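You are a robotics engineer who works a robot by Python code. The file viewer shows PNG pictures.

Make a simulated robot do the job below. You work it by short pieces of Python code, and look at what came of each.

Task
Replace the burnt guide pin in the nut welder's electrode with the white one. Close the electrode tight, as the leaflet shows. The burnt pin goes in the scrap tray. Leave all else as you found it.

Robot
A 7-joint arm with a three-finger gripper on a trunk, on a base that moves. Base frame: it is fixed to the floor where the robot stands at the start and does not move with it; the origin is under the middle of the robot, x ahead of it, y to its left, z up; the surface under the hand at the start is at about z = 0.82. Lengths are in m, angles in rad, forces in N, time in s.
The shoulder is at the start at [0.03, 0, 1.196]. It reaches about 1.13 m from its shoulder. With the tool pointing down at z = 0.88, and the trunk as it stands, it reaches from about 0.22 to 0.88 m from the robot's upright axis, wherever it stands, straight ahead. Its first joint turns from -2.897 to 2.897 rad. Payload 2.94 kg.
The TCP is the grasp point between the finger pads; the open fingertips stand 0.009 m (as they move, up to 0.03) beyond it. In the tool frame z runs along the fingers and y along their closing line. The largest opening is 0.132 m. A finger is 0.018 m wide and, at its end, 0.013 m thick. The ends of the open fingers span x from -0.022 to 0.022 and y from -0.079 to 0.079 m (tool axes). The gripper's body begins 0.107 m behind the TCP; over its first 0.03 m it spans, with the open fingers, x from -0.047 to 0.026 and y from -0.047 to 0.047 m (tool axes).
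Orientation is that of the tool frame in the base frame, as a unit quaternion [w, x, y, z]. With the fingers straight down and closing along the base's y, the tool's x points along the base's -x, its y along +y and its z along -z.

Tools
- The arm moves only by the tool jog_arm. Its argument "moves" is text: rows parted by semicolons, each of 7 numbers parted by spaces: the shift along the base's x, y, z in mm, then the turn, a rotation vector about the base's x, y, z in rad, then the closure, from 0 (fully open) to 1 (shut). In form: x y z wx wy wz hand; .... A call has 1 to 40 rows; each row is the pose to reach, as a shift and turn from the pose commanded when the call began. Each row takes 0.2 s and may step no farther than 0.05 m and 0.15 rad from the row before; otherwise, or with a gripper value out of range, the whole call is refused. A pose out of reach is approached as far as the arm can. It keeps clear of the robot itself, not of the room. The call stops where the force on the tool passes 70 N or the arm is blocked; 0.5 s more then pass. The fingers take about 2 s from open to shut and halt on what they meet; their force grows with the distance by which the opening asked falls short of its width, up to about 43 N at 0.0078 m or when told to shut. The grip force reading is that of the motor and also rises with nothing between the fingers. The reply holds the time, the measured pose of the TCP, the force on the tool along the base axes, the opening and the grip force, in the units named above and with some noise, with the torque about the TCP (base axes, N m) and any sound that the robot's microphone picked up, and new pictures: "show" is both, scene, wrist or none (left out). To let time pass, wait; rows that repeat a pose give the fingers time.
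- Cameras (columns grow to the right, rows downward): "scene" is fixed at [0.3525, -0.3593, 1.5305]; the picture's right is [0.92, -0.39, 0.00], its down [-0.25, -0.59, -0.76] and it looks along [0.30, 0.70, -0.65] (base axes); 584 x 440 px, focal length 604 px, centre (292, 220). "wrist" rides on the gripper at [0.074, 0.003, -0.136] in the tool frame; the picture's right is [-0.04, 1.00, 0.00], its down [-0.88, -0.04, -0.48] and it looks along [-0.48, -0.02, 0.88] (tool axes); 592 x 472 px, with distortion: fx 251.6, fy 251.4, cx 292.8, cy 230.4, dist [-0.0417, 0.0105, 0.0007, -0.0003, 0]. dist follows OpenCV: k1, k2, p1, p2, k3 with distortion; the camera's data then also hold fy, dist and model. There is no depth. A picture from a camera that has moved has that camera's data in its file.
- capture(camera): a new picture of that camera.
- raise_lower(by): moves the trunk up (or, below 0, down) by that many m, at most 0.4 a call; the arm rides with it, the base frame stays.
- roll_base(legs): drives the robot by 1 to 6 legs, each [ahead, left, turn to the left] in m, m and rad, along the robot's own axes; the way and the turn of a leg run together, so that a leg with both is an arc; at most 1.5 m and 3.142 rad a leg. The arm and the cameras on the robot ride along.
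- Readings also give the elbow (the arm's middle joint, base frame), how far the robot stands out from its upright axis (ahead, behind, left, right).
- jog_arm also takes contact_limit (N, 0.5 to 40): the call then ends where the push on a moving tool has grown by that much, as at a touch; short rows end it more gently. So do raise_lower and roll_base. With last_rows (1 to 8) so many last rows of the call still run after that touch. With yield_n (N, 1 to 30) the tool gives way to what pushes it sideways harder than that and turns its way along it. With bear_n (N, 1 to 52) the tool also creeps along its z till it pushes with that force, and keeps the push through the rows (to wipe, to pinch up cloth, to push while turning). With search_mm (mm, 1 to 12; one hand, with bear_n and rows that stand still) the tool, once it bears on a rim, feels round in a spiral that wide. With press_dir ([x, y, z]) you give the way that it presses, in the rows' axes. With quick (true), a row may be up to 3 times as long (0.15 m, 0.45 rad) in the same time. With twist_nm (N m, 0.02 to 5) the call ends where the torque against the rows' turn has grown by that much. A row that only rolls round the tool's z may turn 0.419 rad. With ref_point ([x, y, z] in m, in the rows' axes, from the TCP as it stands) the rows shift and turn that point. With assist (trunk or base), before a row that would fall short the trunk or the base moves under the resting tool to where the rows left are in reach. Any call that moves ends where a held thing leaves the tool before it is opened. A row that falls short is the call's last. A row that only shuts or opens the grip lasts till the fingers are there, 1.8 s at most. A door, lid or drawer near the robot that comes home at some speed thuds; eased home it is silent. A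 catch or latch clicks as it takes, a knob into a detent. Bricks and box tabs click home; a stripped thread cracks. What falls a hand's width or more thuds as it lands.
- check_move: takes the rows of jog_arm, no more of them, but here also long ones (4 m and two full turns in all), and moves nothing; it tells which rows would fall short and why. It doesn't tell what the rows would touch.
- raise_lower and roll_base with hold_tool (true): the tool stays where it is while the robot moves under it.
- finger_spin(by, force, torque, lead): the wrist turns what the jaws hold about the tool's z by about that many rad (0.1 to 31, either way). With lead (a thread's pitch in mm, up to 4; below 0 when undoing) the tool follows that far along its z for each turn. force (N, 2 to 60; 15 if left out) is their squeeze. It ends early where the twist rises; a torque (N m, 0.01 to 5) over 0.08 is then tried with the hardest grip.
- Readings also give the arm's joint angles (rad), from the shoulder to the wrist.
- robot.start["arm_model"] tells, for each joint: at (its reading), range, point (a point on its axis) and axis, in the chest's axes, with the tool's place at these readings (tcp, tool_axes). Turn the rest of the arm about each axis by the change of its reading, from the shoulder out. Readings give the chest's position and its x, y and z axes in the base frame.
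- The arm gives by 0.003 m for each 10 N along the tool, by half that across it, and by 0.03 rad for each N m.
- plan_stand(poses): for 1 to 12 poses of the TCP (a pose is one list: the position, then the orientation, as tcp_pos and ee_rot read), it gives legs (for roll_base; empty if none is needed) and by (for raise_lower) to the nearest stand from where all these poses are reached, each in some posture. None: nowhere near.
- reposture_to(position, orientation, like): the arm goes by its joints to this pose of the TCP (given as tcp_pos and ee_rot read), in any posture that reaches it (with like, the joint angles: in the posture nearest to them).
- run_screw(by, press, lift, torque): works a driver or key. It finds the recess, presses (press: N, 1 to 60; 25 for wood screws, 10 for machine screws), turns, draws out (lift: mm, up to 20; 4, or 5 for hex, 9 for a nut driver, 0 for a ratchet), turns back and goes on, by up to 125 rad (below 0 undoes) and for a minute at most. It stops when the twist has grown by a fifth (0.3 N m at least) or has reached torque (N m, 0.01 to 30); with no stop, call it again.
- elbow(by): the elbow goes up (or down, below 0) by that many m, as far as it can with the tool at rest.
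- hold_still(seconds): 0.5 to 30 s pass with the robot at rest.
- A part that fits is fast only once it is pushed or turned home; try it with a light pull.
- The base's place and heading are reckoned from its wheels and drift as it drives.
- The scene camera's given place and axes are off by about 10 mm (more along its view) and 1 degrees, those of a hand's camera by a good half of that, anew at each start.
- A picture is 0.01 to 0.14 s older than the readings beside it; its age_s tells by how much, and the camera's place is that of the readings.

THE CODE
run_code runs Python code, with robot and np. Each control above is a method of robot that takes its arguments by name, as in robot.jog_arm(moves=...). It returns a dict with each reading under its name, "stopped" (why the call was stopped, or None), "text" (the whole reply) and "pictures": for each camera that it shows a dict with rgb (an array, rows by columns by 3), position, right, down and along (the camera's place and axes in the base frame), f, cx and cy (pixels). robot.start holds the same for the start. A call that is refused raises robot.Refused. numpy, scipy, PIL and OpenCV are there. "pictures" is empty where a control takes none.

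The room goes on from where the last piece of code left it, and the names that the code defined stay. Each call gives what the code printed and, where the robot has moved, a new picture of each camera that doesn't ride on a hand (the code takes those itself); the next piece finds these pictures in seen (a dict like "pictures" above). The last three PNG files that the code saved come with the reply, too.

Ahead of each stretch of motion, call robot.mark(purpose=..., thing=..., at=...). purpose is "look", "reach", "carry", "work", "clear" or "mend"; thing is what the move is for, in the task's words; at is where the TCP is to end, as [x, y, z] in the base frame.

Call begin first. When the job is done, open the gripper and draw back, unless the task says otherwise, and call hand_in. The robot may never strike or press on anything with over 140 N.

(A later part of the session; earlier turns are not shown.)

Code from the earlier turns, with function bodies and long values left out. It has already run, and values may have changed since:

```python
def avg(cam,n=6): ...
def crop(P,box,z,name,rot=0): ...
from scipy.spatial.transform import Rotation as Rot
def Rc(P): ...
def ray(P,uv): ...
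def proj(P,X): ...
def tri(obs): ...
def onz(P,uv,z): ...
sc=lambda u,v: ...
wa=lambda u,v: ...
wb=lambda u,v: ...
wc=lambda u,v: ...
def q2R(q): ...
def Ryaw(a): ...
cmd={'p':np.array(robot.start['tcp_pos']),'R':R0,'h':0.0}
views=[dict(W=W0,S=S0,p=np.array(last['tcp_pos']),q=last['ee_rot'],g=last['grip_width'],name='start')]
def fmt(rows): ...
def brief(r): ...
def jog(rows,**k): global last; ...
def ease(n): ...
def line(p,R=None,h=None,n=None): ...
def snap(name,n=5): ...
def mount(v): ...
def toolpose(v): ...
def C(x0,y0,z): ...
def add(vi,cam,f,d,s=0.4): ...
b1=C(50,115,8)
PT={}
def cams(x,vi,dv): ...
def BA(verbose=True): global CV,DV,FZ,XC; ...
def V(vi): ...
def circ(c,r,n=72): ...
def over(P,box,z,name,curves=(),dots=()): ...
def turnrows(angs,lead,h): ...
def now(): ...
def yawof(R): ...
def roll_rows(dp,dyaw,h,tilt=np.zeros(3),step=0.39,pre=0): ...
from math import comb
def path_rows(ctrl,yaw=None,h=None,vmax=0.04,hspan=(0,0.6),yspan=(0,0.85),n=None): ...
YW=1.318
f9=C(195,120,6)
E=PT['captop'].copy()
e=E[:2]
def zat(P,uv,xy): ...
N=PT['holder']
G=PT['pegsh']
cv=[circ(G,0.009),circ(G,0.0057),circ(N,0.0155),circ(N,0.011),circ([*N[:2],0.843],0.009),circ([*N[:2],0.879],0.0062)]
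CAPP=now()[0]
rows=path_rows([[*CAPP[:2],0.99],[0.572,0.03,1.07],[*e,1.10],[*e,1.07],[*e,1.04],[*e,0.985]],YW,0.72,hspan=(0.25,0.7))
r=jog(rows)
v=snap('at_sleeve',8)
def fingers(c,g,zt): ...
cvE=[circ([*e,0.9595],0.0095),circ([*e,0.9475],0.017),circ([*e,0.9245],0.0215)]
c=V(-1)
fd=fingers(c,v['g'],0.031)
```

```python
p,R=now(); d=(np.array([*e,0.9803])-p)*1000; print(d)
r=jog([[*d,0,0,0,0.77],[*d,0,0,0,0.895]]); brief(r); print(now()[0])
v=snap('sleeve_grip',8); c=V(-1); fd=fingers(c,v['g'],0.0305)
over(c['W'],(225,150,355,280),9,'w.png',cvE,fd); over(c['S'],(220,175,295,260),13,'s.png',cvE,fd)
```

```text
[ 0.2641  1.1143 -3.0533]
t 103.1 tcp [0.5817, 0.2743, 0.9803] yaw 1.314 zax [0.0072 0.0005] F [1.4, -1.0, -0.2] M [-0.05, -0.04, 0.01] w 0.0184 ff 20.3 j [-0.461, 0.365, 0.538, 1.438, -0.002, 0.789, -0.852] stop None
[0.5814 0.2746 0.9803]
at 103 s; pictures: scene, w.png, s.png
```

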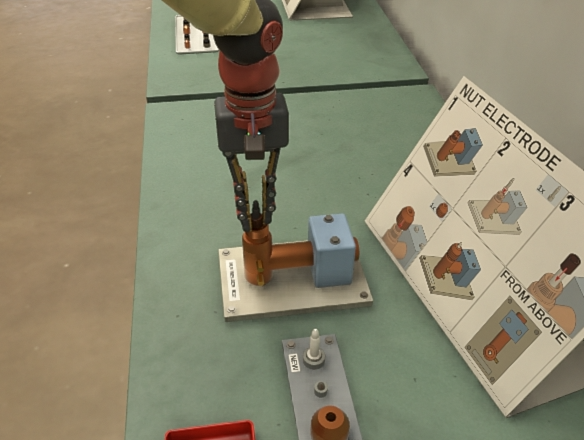

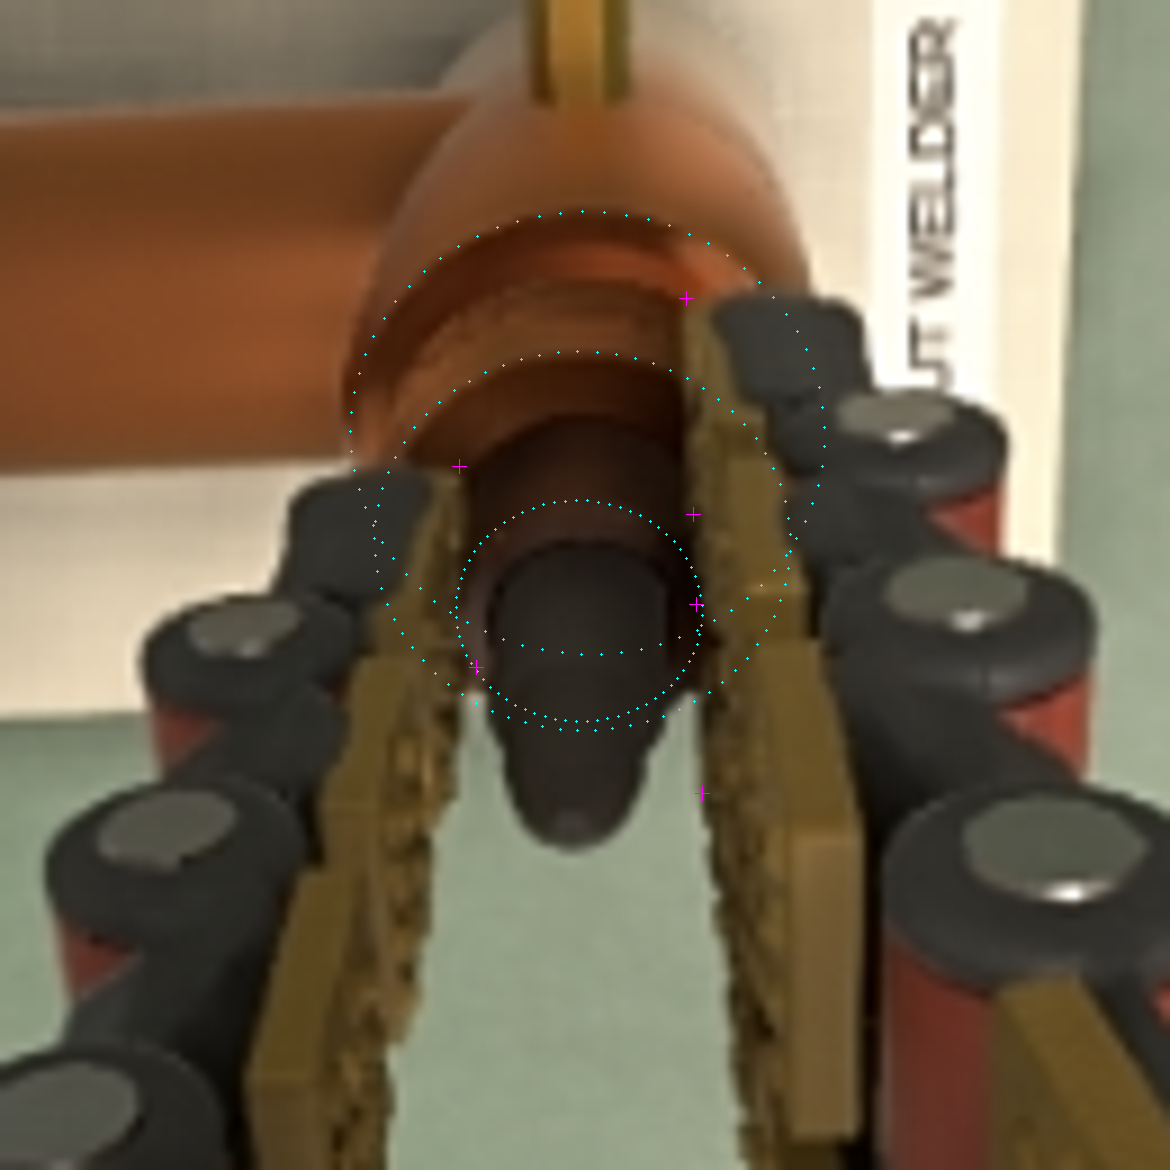

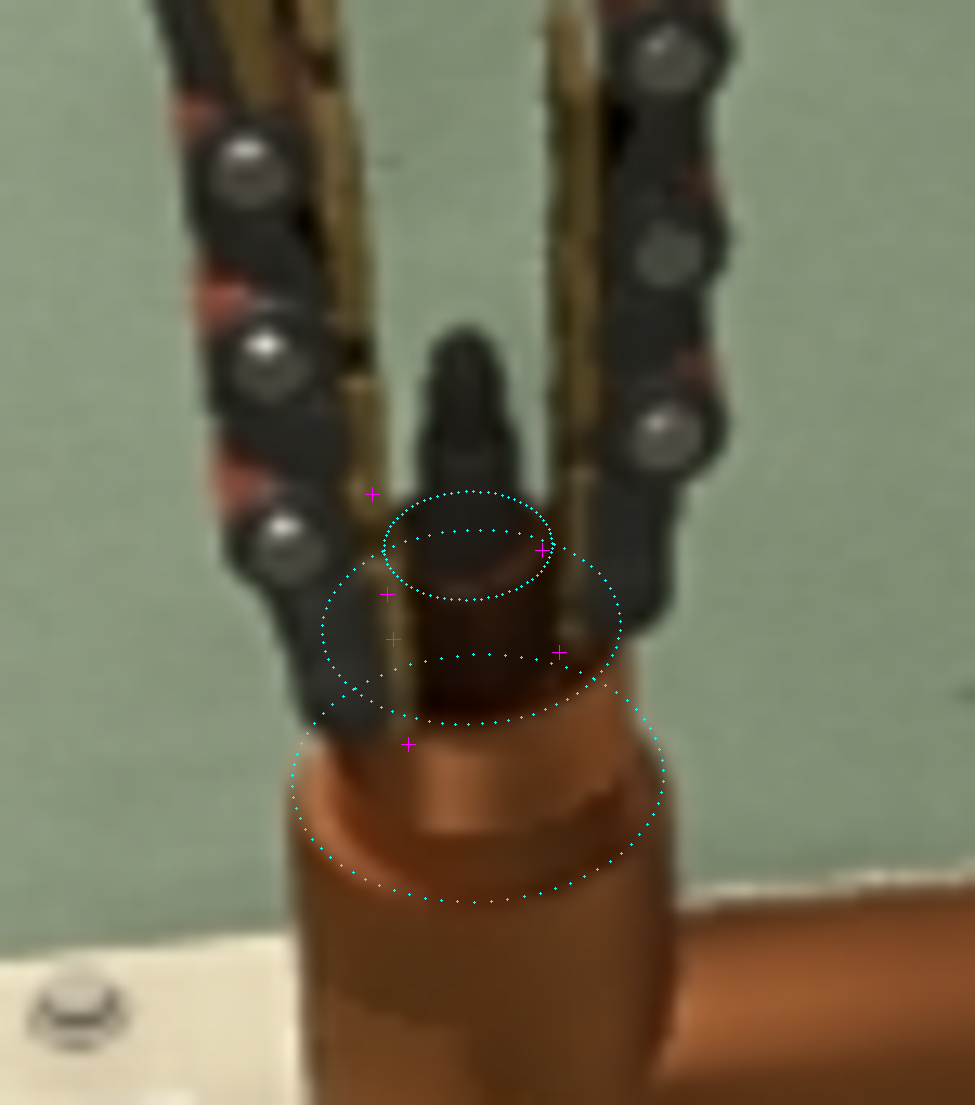

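```python
G=PT['pegsh'].copy()
robot.mark(purpose='carry',thing='insulating sleeve',at=[G[0],G[1],0.882])
h=0.895
r=jog([[0,0,z,0,0,0,h] for z in (2,5,9,14,19)],contact_limit=10); brief(r); print(now()[0])
v=snap('sleeve_lift',6); c=V(-1); fd=fingers(c,v['g'],0.0295)
over(c['W'],(225,150,355,280),7,'w.png'); over(c['S'],(220,175,295,260),11,'s.png',[],[PT['tip']])
```

```text
t 104.5 tcp [0.5807, 0.2744, 1.0004] yaw 1.314 zax [0.0076 0.0033] F [0.8, -0.8, 0.1] M [0.01, 0.02, 0.0] w 0.0184 ff 20.5 j [-0.461, 0.344, 0.522, 1.44, 0.0, 0.824, -0.852] stop None
[0.5801 0.2746 1.    ]
at 105 s; pictures: scene, w.png, s.png
```

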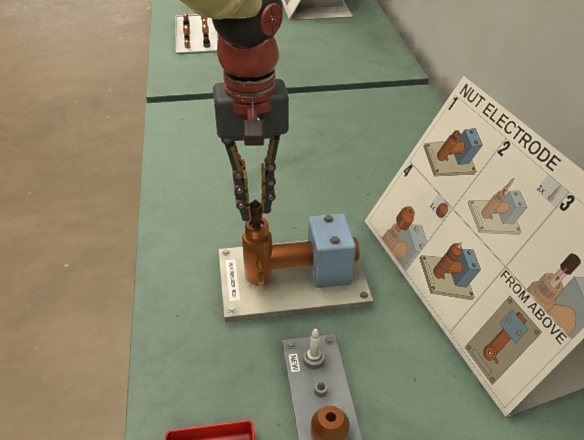

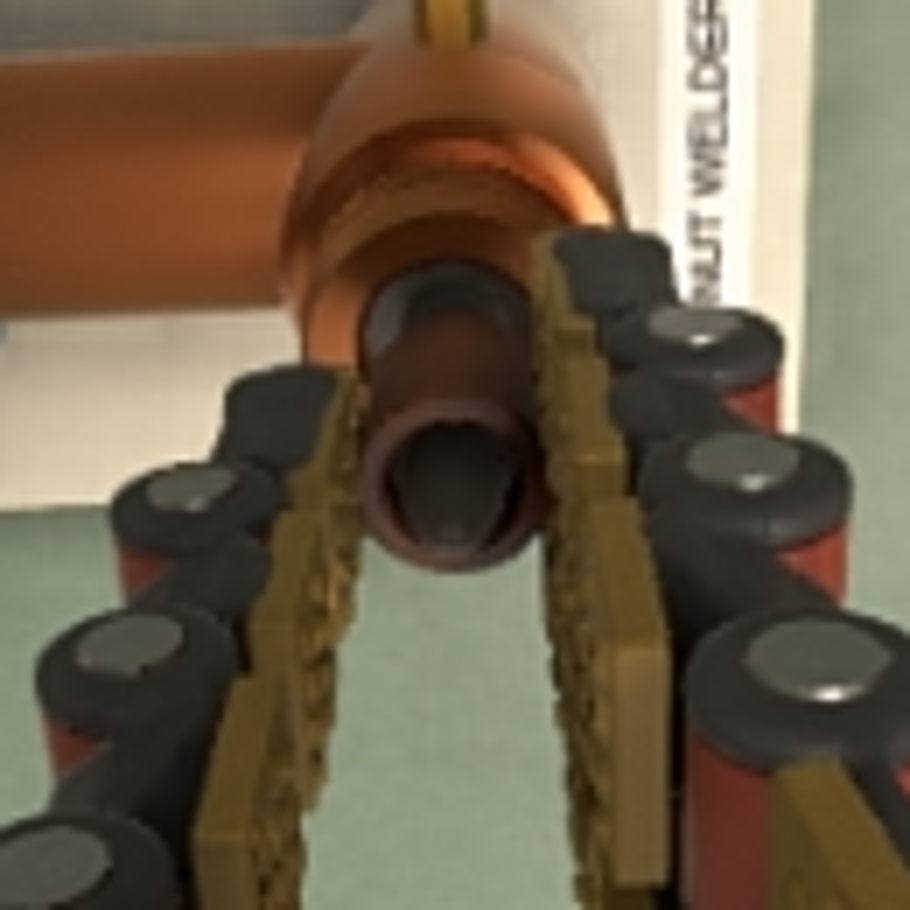

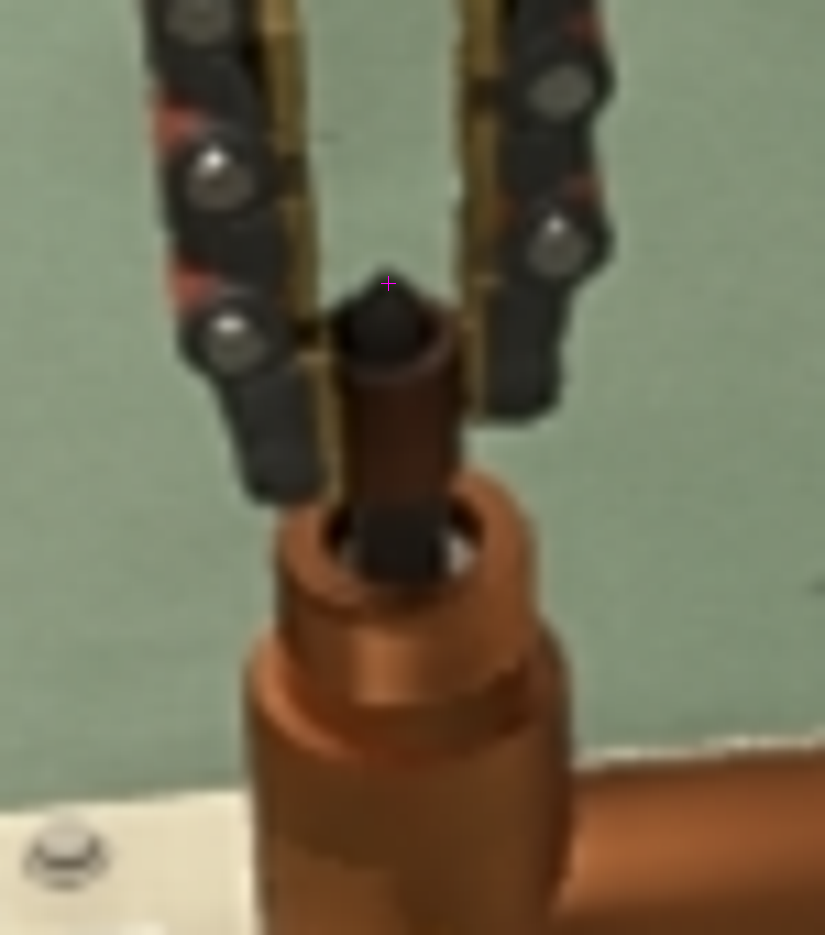

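```python
def arc_rows(goal,up,down,top,yaw=YW,h=None,vmax=0.038,hspan=(0,0.6),yspan=(0.2,0.8),n=None):
    # straight up to z=up, an arch with control height top, straight down from z=down to goal
    p,R=now(); y0=yawof(R); h0=cmd['h']; h=h0 if h is None else h; goal=np.array(goal,float)
    P=np.array([[*p[:2],up],[*p[:2],top[0]],[*goal[:2],top[1]],[*goal[:2],down]]); t=np.linspace(0,1,300)
    B=np.vstack([p,sum(comb(3,i)*((1-t)**(3-i)*t**i)[:,None]*P[i] for i in range(4)),goal])
    L=np.r_[0,np.cumsum(np.linalg.norm(np.diff(B,axis=0),axis=1)+1e-9)]
    dy=yaw-y0; tilt=(Ryaw(y0)*R.inv()).as_rotvec()*0.8
    if n is None: n=int(max(6,np.ceil(L[-1]/vmax)+4,np.ceil(abs(dy)/0.135/(yspan[1]-yspan[0]))))
    w=np.ones(n); w[:3]=[0.25,0.5,0.7]; w[-3:]=[0.7,0.45,0.2]
    s=np.cumsum(w)/w.sum(); rows=[]
    for i,k in enumerate(s):
        X=np.array([np.interp(k*L[-1],L,B[:,j]) for j in range(3)]); u=(i+1)/n
        ky=np.clip((u-yspan[0])/(yspan[1]-yspan[0]),0,1); kh=np.clip((u-hspan[0])/(hspan[1]-hspan[0]),0,1)
        rv=(Rot.from_rotvec([0,0,dy*ky])*Rot.from_rotvec(tilt*ky)).as_rotvec()
        rows.append([*((X-p)*1000),*rv,h0+(h-h0)*kh])
    print(np.round(np.array(rows)[:,:3]/1000+p,3).tolist())
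    return rows
rows=arc_rows([G[0],G[1],0.901],1.052,0.94,(1.10,1.07))
r=jog(rows); brief(r); print(now()[0])
v=snap('over_peg',8); c=V(-1)
def tcirc(c,z,r,off=(0,0)): return c['p']+c['R'].apply(circ([off[0],off[1],z],r))
cvG=[circ(G,0.009),circ([G[0],G[1],0.8268],0.009),tcirc(c,0.0208,0.0095),tcirc(c,0.046,0.0095)]
over(c['W'],(245,150,335,270),10,'w.png',cvG); over(c['S'],(285,335,360,420),13,'s.png',cvG); over(c['W'],(150,60,430,400),3,'a.png',[],list(PT.values()))
```

```text
[[0.58, 0.275, 1.008], [0.58, 0.275, 1.025], [0.58, 0.275, 1.049], [0.58, 0.254, 1.071], [0.581, 0.22, 1.073], [0.582, 0.187, 1.069], [0.582, 0.155, 1.061], [0.583, 0.124, 1.048], [0.583, 0.095, 1.03], [0.584, 0.071, 1.008], [0.584, 0.053, 0.979], [0.584, 0.046, 0.946], [0.584, 0.046, 0.923], [0.584, 0.046, 0.908], [0.584, 0.046, 0.901]]
t 108.1 tcp [0.5839, 0.0463, 0.9017] yaw 1.324 zax [-0.0003 -0.0028] F [0.4, -0.4, 0.2] M [-0.05, 0.01, 0.03] w 0.0184 ff 20.1 j [-0.084, 0.346, 0.653, 1.552, -0.005, 0.588, -1.237] stop None
[0.584  0.0472 0.9012]
at 108 s; pictures: scene, w.png, s.png, a.png
```

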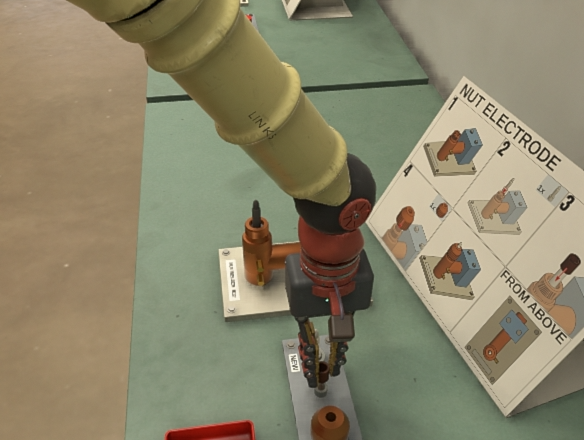

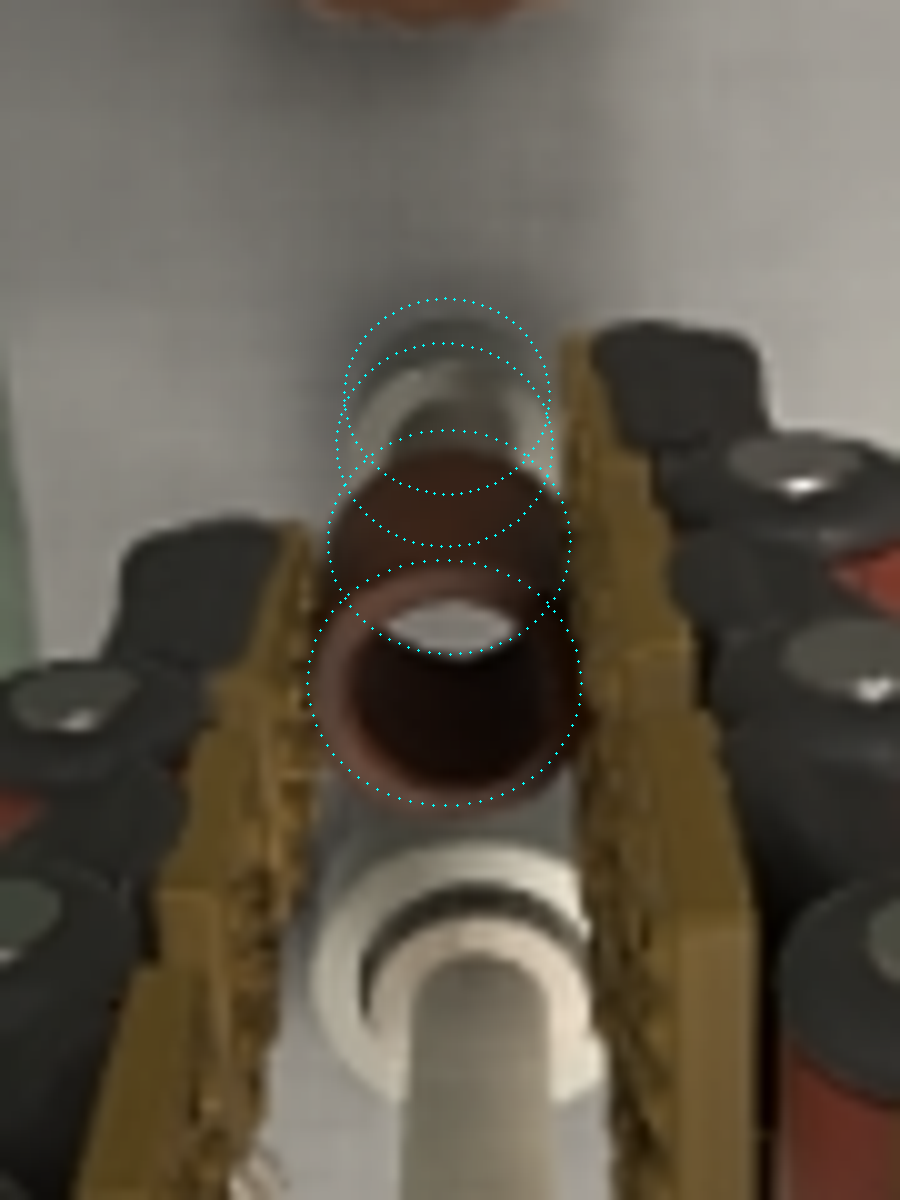

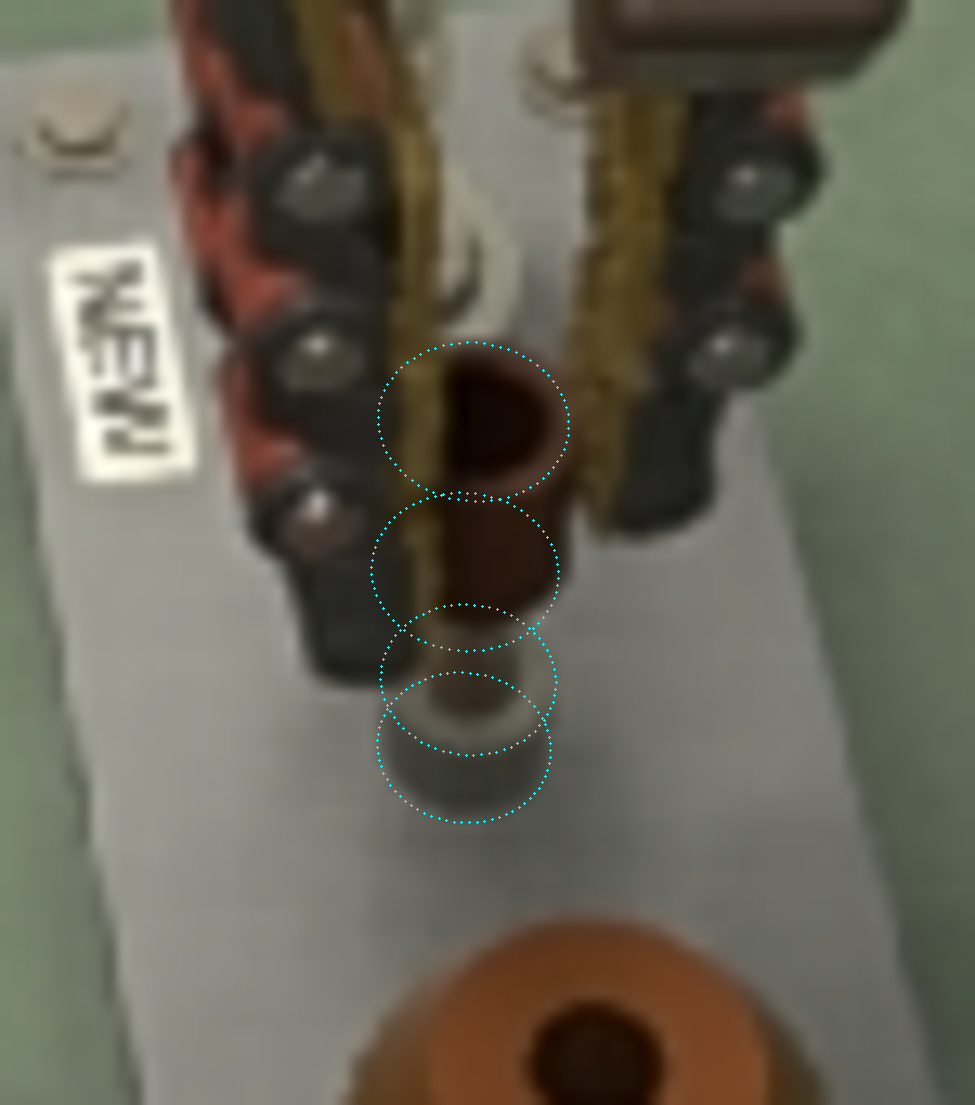

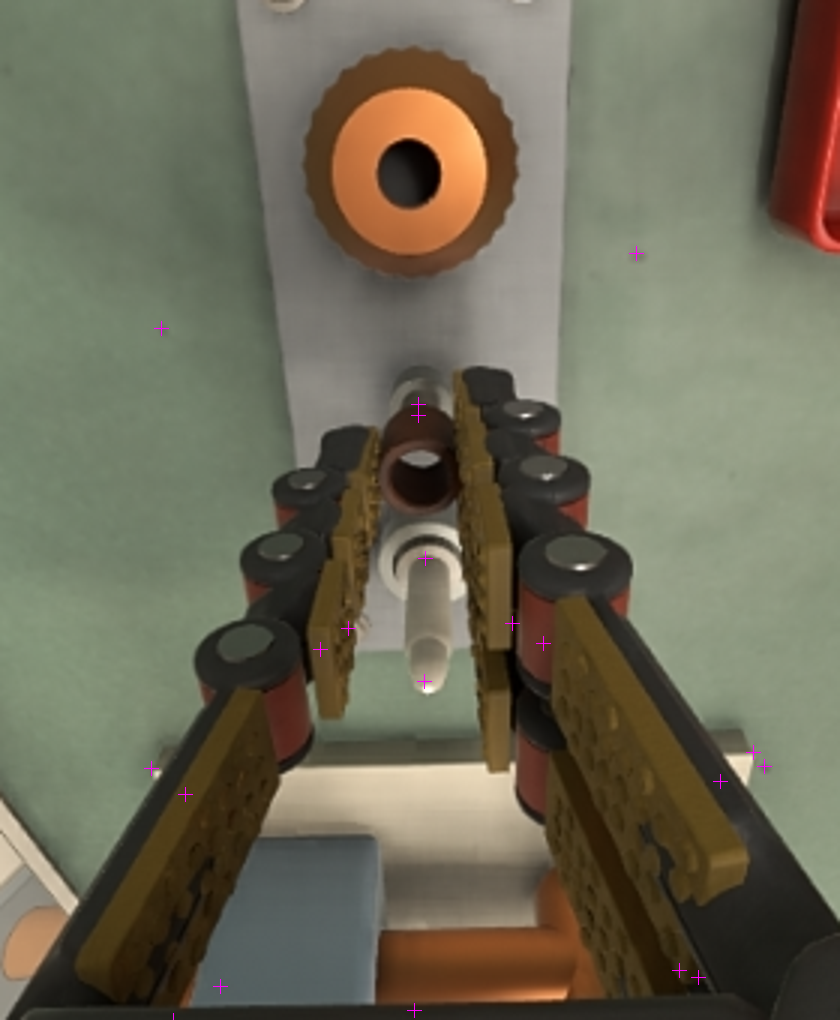

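```python
r=jog([[0.4,-1.4,-z,0,0,0,h] for z in (4,8,11.5,14,16,17.5,19,20.5,22)],contact_limit=3); brief(r); print(now()[0])
v=snap('on_peg',8); c=V(-1)
cvG=[circ(G,0.009),circ([G[0],G[1],0.8268],0.009),tcirc(c,0.0208,0.0095)]
over(c['W'],(245,150,335,270),8,'w.png',cvG); over(c['S'],(285,335,360,420),11,'s.png')
```

```text
t 110.1 tcp [0.5855, 0.0448, 0.879] yaw 1.324 zax [-0.0016 -0.0012] F [-1.3, 1.8, 1.8] M [0.04, 0.02, 0.0] w 0.0184 ff 20.0 j [-0.08, 0.382, 0.665, 1.532, -0.003, 0.56, -1.243] stop None
[0.5852 0.0454 0.8797]
at 110 s; pictures: scene, w.png, s.png
```

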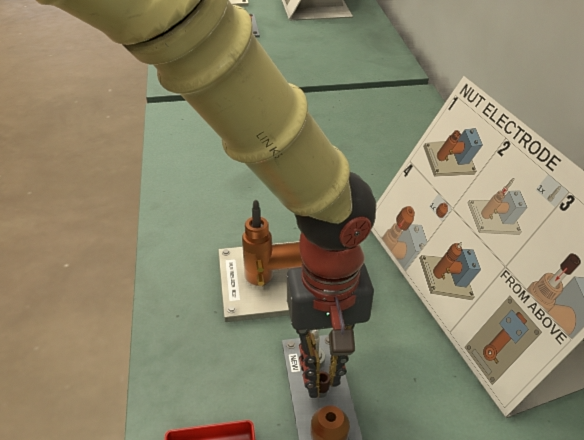

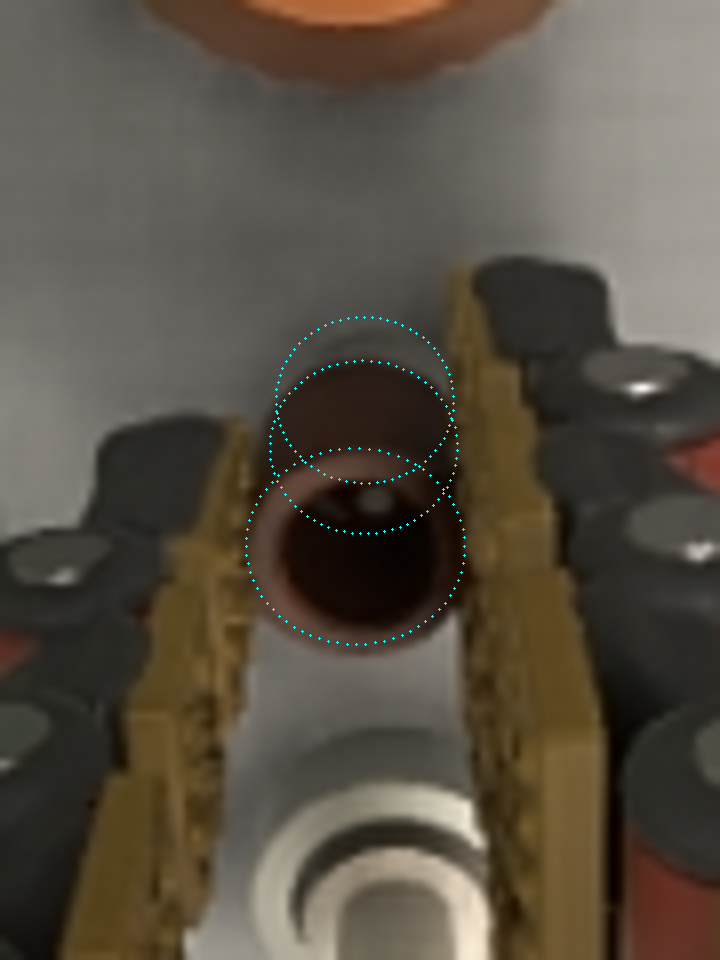

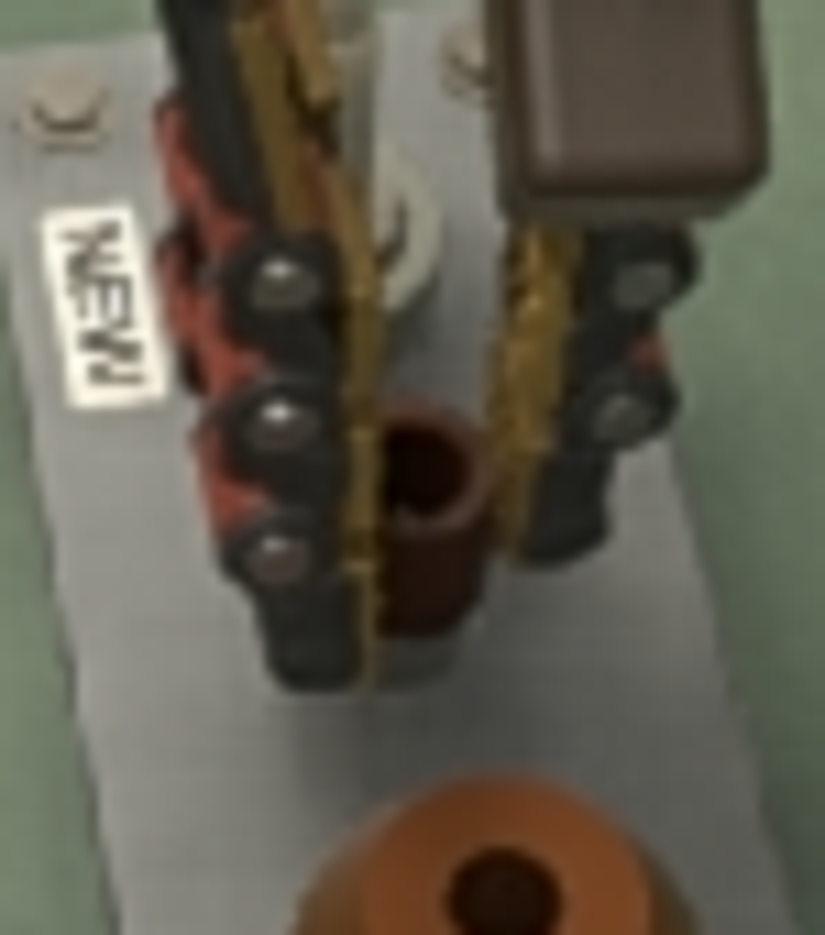

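```python
SLV=now()[0].copy()
robot.mark(purpose='clear',thing='insulating sleeve',at=[G[0],G[1],0.93])
r=jog([[0,0,0,0,0,0,0.745]]); brief(r)
v=snap('sleeve_released',6); c=V(-1); over(c['W'],(245,150,335,270),7,'a.png',[circ([G[0],G[1],0.8595],0.0097)])
robot.mark(purpose='reach',thing='burnt guide pin',at=[*e,0.981])
rows=arc_rows([e[0]+0.0005,e[1],0.983],0.935,1.03,(1.06,1.09))
r=jog(rows); brief(r); print(now()[0])
v=snap('at_oldpin',8); c=V(-1); fd=fingers(c,v['g'],0.0305)
cvE=[circ([*e,0.9475],0.0105),circ([*e,0.9475],0.017),circ([*e,0.9245],0.0215),circ([*e,0.939],0.0064)]
over(c['W'],(225,150,355,280),9,'w.png',cvE,fd+[PT['tip']]); over(c['S'],(220,175,295,260),11,'s.png',cvE,fd)
```

```text
t 111.1 tcp [0.5859, 0.0439, 0.8795] yaw 1.324 zax [-0.0019 -0.004 ] F [-0.5, -0.1, 0.6] M [-0.03, 0.01, 0.04] w 0.0337 ff 0.1 j [-0.079, 0.384, 0.665, 1.532, -0.005, 0.56, -1.241] stop None
[[0.586, 0.045, 0.888], [0.586, 0.045, 0.905], [0.586, 0.045, 0.929], [0.586, 0.049, 0.963], [0.585, 0.065, 0.994], [0.585, 0.09, 1.018], [0.584, 0.119, 1.037], [0.584, 0.151, 1.049], [0.583, 0.185, 1.057], [0.583, 0.219, 1.06], [0.582, 0.253, 1.054], [0.582, 0.275, 1.03], [0.582, 0.275, 1.006], [0.582, 0.275, 0.99], [0.582, 0.275, 0.983]]
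t 114.5 tcp [0.5809, 0.274, 0.9816] yaw 1.314 zax [ 0.0028 -0.0004] F [0.4, 1.0, 0.8] M [0.0, 0.01, 0.03] w 0.0337 ff 0.1 j [-0.459, 0.368, 0.534, 1.435, -0.002, 0.799, -0.855] stop None
[0.5813 0.2739 0.9814]
at 115 s; pictures: scene, a.png, w.png, s.png
```

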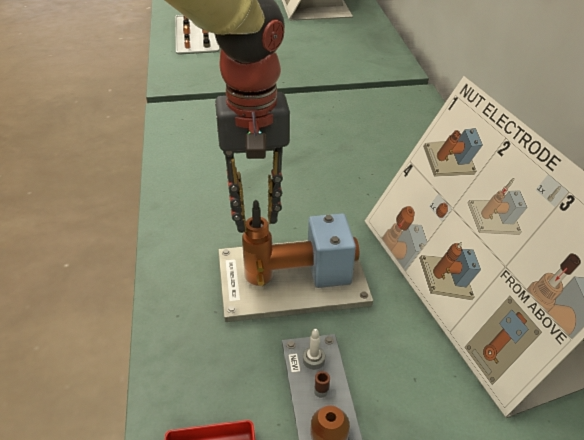

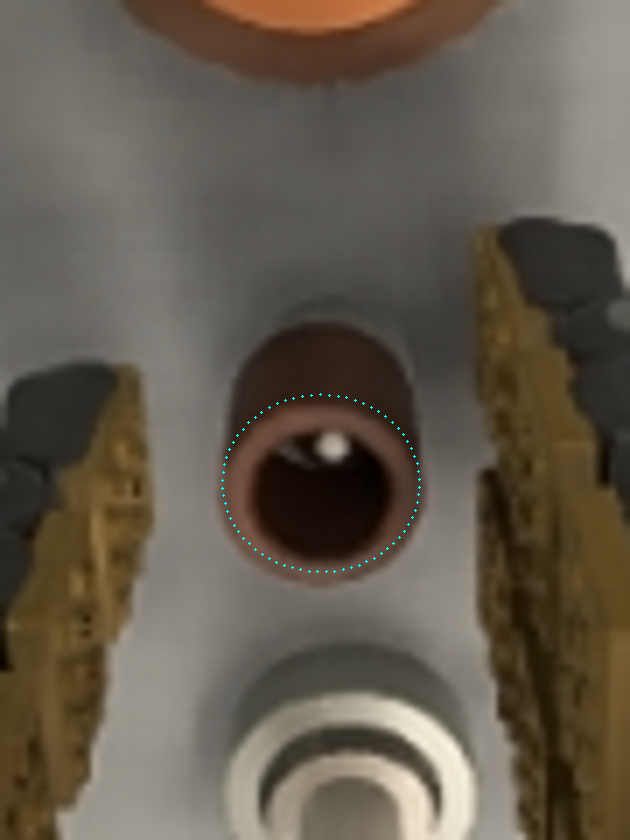

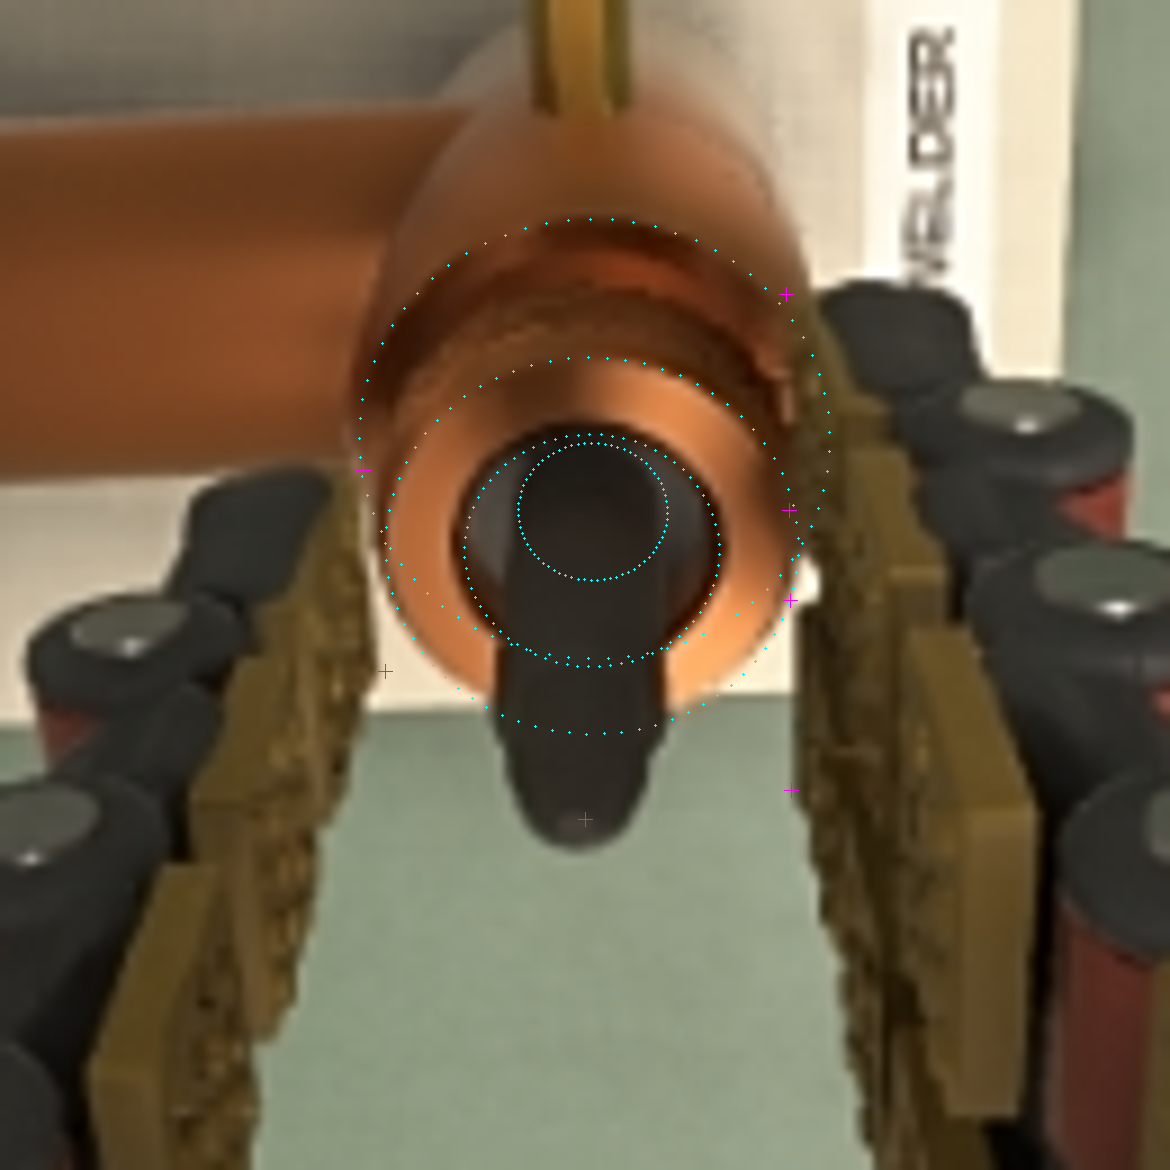

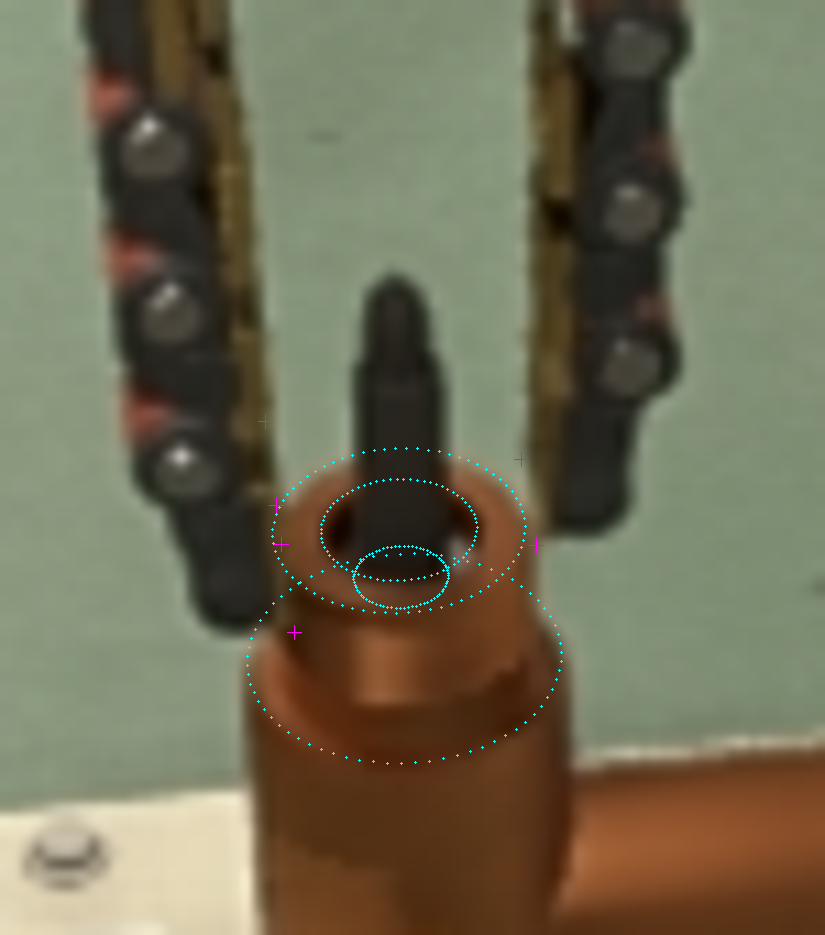

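```python
h=0.948
r=jog([[0.4,0.3,0,0,0,0,0.8],[0.4,0.3,0,0,0,0,h]]); brief(r); print(now()[0])
v=snap('oldpin_grip',8); c=V(-1); IOLD=len(views)-1; OLDP=now()[0].copy()
over(c['W'],(225,150,355,280),7,'a.png',cvE,[PT['tip']])
t2=C(0,0,2)
TR=[tri([(V(0)['W'],wc(*a)),(V(4)['W'],t2(*b))]) for a,b in (((95,78),(1068,642)),((740,222),(908,622)),((755,725),(985,497)),((195,612),(1170,532)))]
for t in TR: print(t)
TC=np.mean([t[0] for t in TR],0); print(TC)
if 0.009<r['grip_width']<0.014:
    robot.mark(purpose='carry',thing='burnt guide pin',at=[TC[0],TC[1],0.885])
    r=jog([[0,0,z,0,0,0,h] for z in (2,5,9,14,19,24,29,33)],contact_limit=10); brief(r); print(now()[0])
    v=snap('oldpin_lift',8); c=V(-1)
    over(c['W'],(225,150,355,280),8,'w.png',cvE[:2]+[tcirc(c,0.059,0.0097)]); over(c['S'],(220,165,295,260),11,'s.png',[tcirc(c,0.059,0.0097)])
```

```text
t 116.5 tcp [0.5822, 0.273, 0.9822] yaw 1.315 zax [-0.0032 -0.0024] F [-0.1, 0.7, -0.1] M [0.03, 0.01, 0.01] w 0.0113 ff 21.6 j [-0.459, 0.372, 0.532, 1.429, -0.002, 0.806, -0.855] stop None
[0.5823 0.2736 0.9818]
(array([ 0.3424, -0.0762,  0.8481]), [np.float64(0.0010327742752941876), np.float64(0.0010327742752942576)])
(array([0.3775, 0.0576, 0.8518]), [np.float64(0.0017832156730895532), np.float64(0.0017832156730894172)])
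(array([0.4792, 0.0301, 0.8485]), [np.float64(0.0010867859450579317), np.float64(0.0010867859450579146)])
(array([ 0.4454, -0.1003,  0.8507]), [np.float64(0.00014651703506796828), np.float64(0.0001465170350681427)])
[ 0.4111 -0.0222  0.8498]
t 118.6 tcp [0.5814, 0.2738, 1.0156] yaw 1.315 zax [-0.0007 -0.0056] F [-0.4, -0.5, -0.7] M [0.0, 0.01, 0.01] w 0.0113 ff 21.6 j [-0.461, 0.337, 0.506, 1.433, -0.003, 0.862, -0.853] stop None
[0.581  0.274  1.0152]
at 119 s; pictures: scene, a.png, w.png, s.png
```

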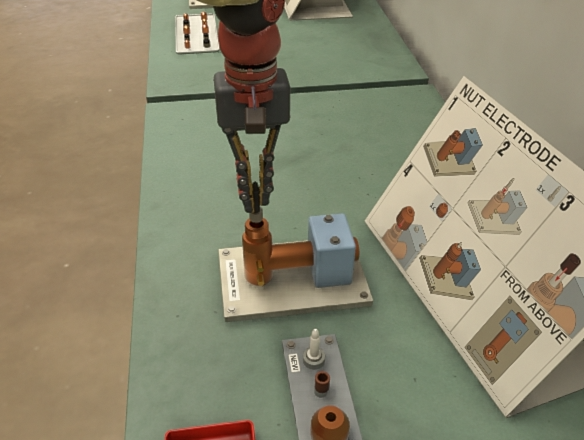

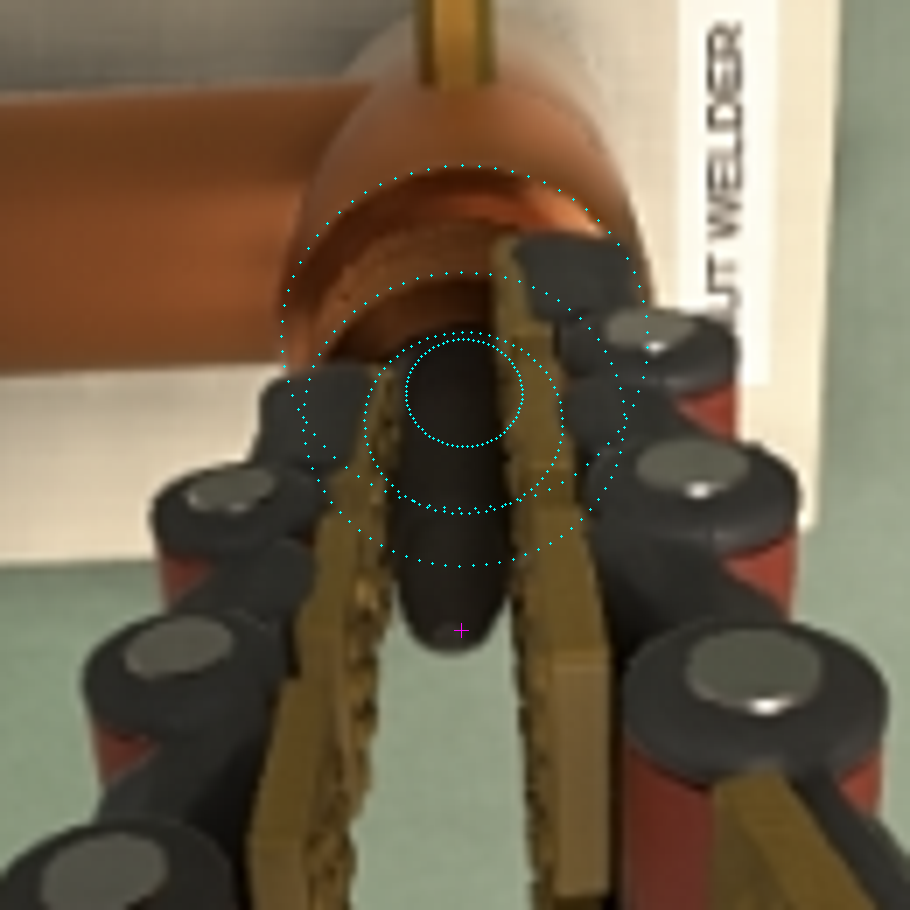

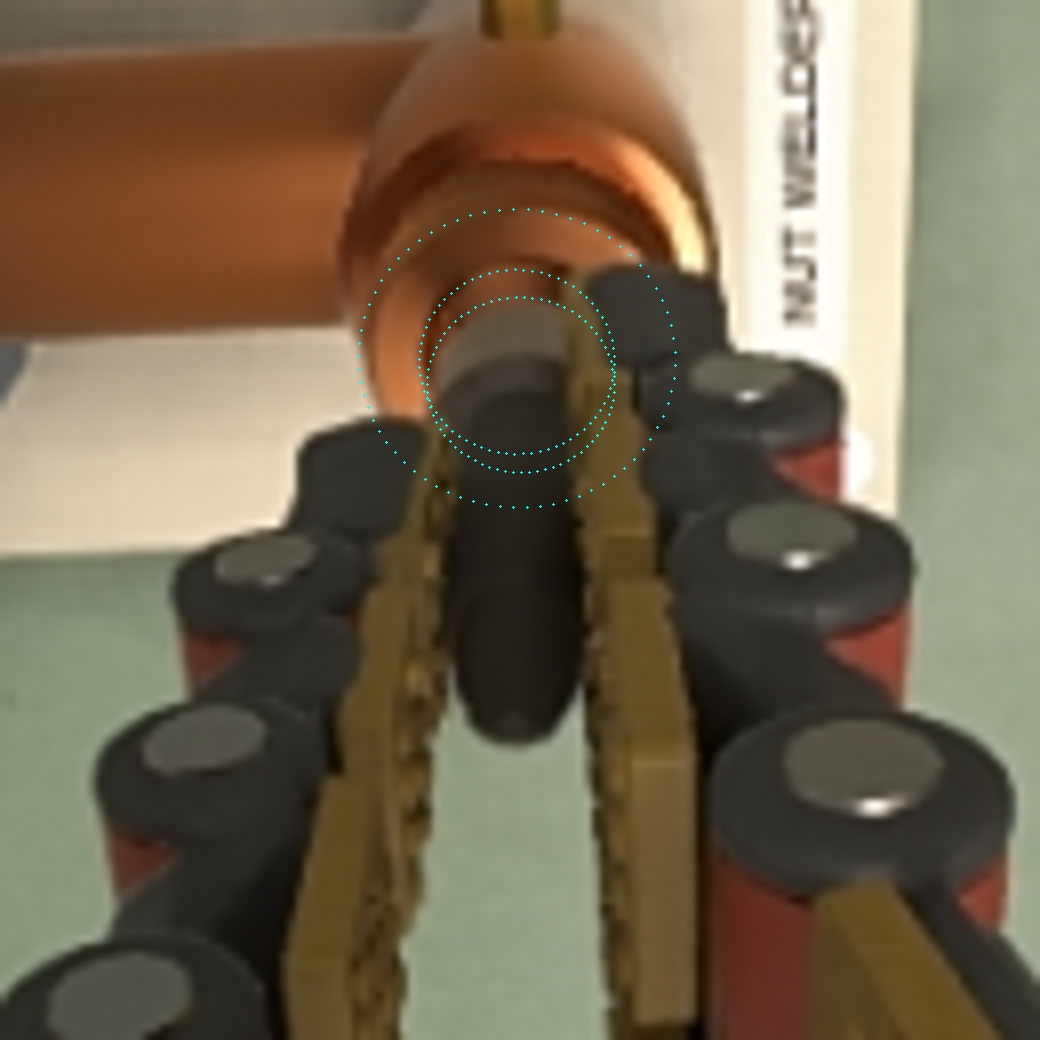

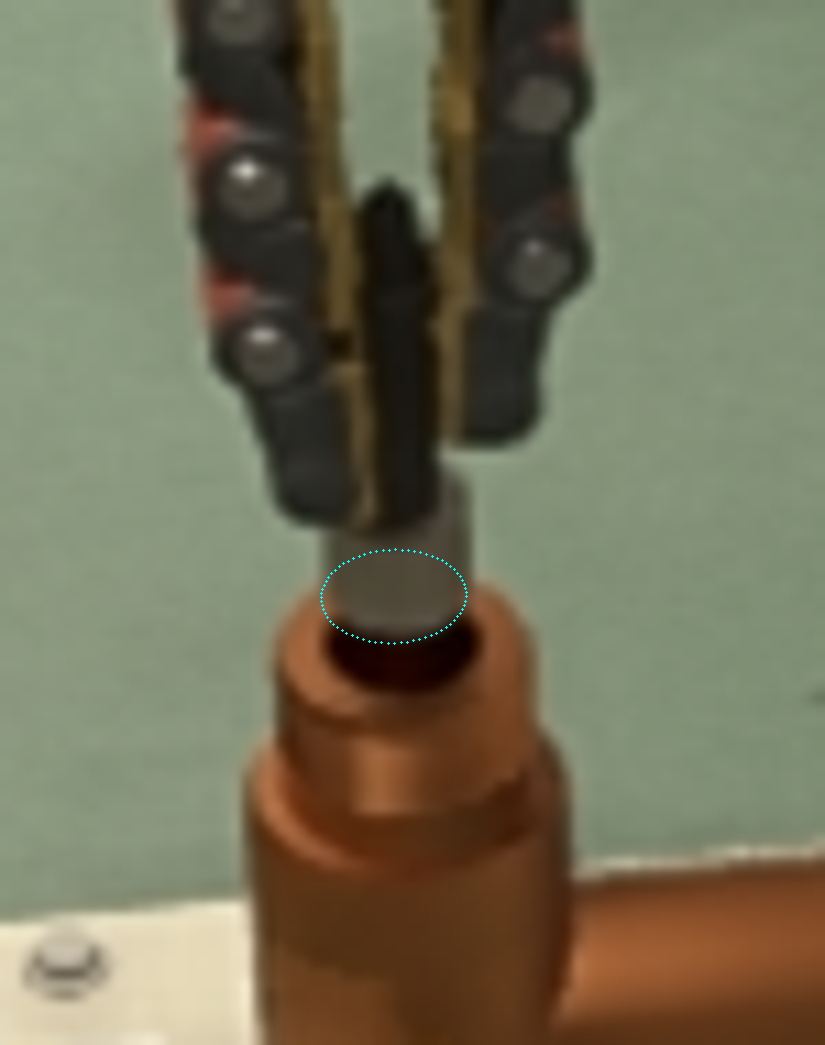

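```python
rows=arc_rows([0.415,-0.02,0.892],1.025,0.93,(1.055,1.02))
ck=robot.check_move(moves=fmt(rows))['text']; print(ck)
if 'every row' in ck:
    r=jog(rows); brief(r); print(now()[0])
    v=snap('over_tray',4); c=V(-1); over(c['W'],(0,0,592,472),2,'w.png',[],[t[0] for t in TR])
    r=jog([[0,0,-z,0,0,0,h] for z in (4,7,9,10.5,12,13.5,15,16.5)],contact_limit=3); brief(r); print(now()[0])
```

```text
[[0.581, 0.274, 1.023], [0.575, 0.264, 1.033], [0.564, 0.244, 1.035], [0.548, 0.215, 1.035], [0.531, 0.186, 1.032], [0.515, 0.157, 1.028], [0.499, 0.129, 1.023], [0.483, 0.101, 1.016], [0.467, 0.073, 1.007], [0.452, 0.046, 0.997], [0.437, 0.019, 0.983], [0.424, -0.004, 0.964], [0.415, -0.019, 0.937], [0.415, -0.02, 0.914], [0.415, -0.02, 0.899], [0.415, -0.02, 0.892]]
every row is in reach
t 122.5 tcp [0.4166, -0.0199, 0.895] yaw 1.317 zax [0.0019 0.004 ] F [0.2, 0.6, 0.0] M [0.02, 0.0, -0.03] w 0.0113 ff 21.6 j [0.059, 0.028, 0.815, 1.944, 0.017, 0.349, -1.391] stop None
[ 0.4164 -0.02    0.8945]
t 124.3 tcp [0.4163, -0.0215, 0.8819] yaw 1.317 zax [0.0019 0.004 ] F [0.0, -0.5, 1.7] M [-0.03, -0.01, -0.01] w 0.0113 ff 21.8 j [0.061, 0.049, 0.831, 1.936, 0.017, 0.323, -1.395] stop stopped in row 6: the force on the tool changed by as much as was asked; the commanded pose now lies on the row's line, as far along as the tool got
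[ 0.4163 -0.0207  0.882 ]
at 124 s; pictures: scene, w.png
```

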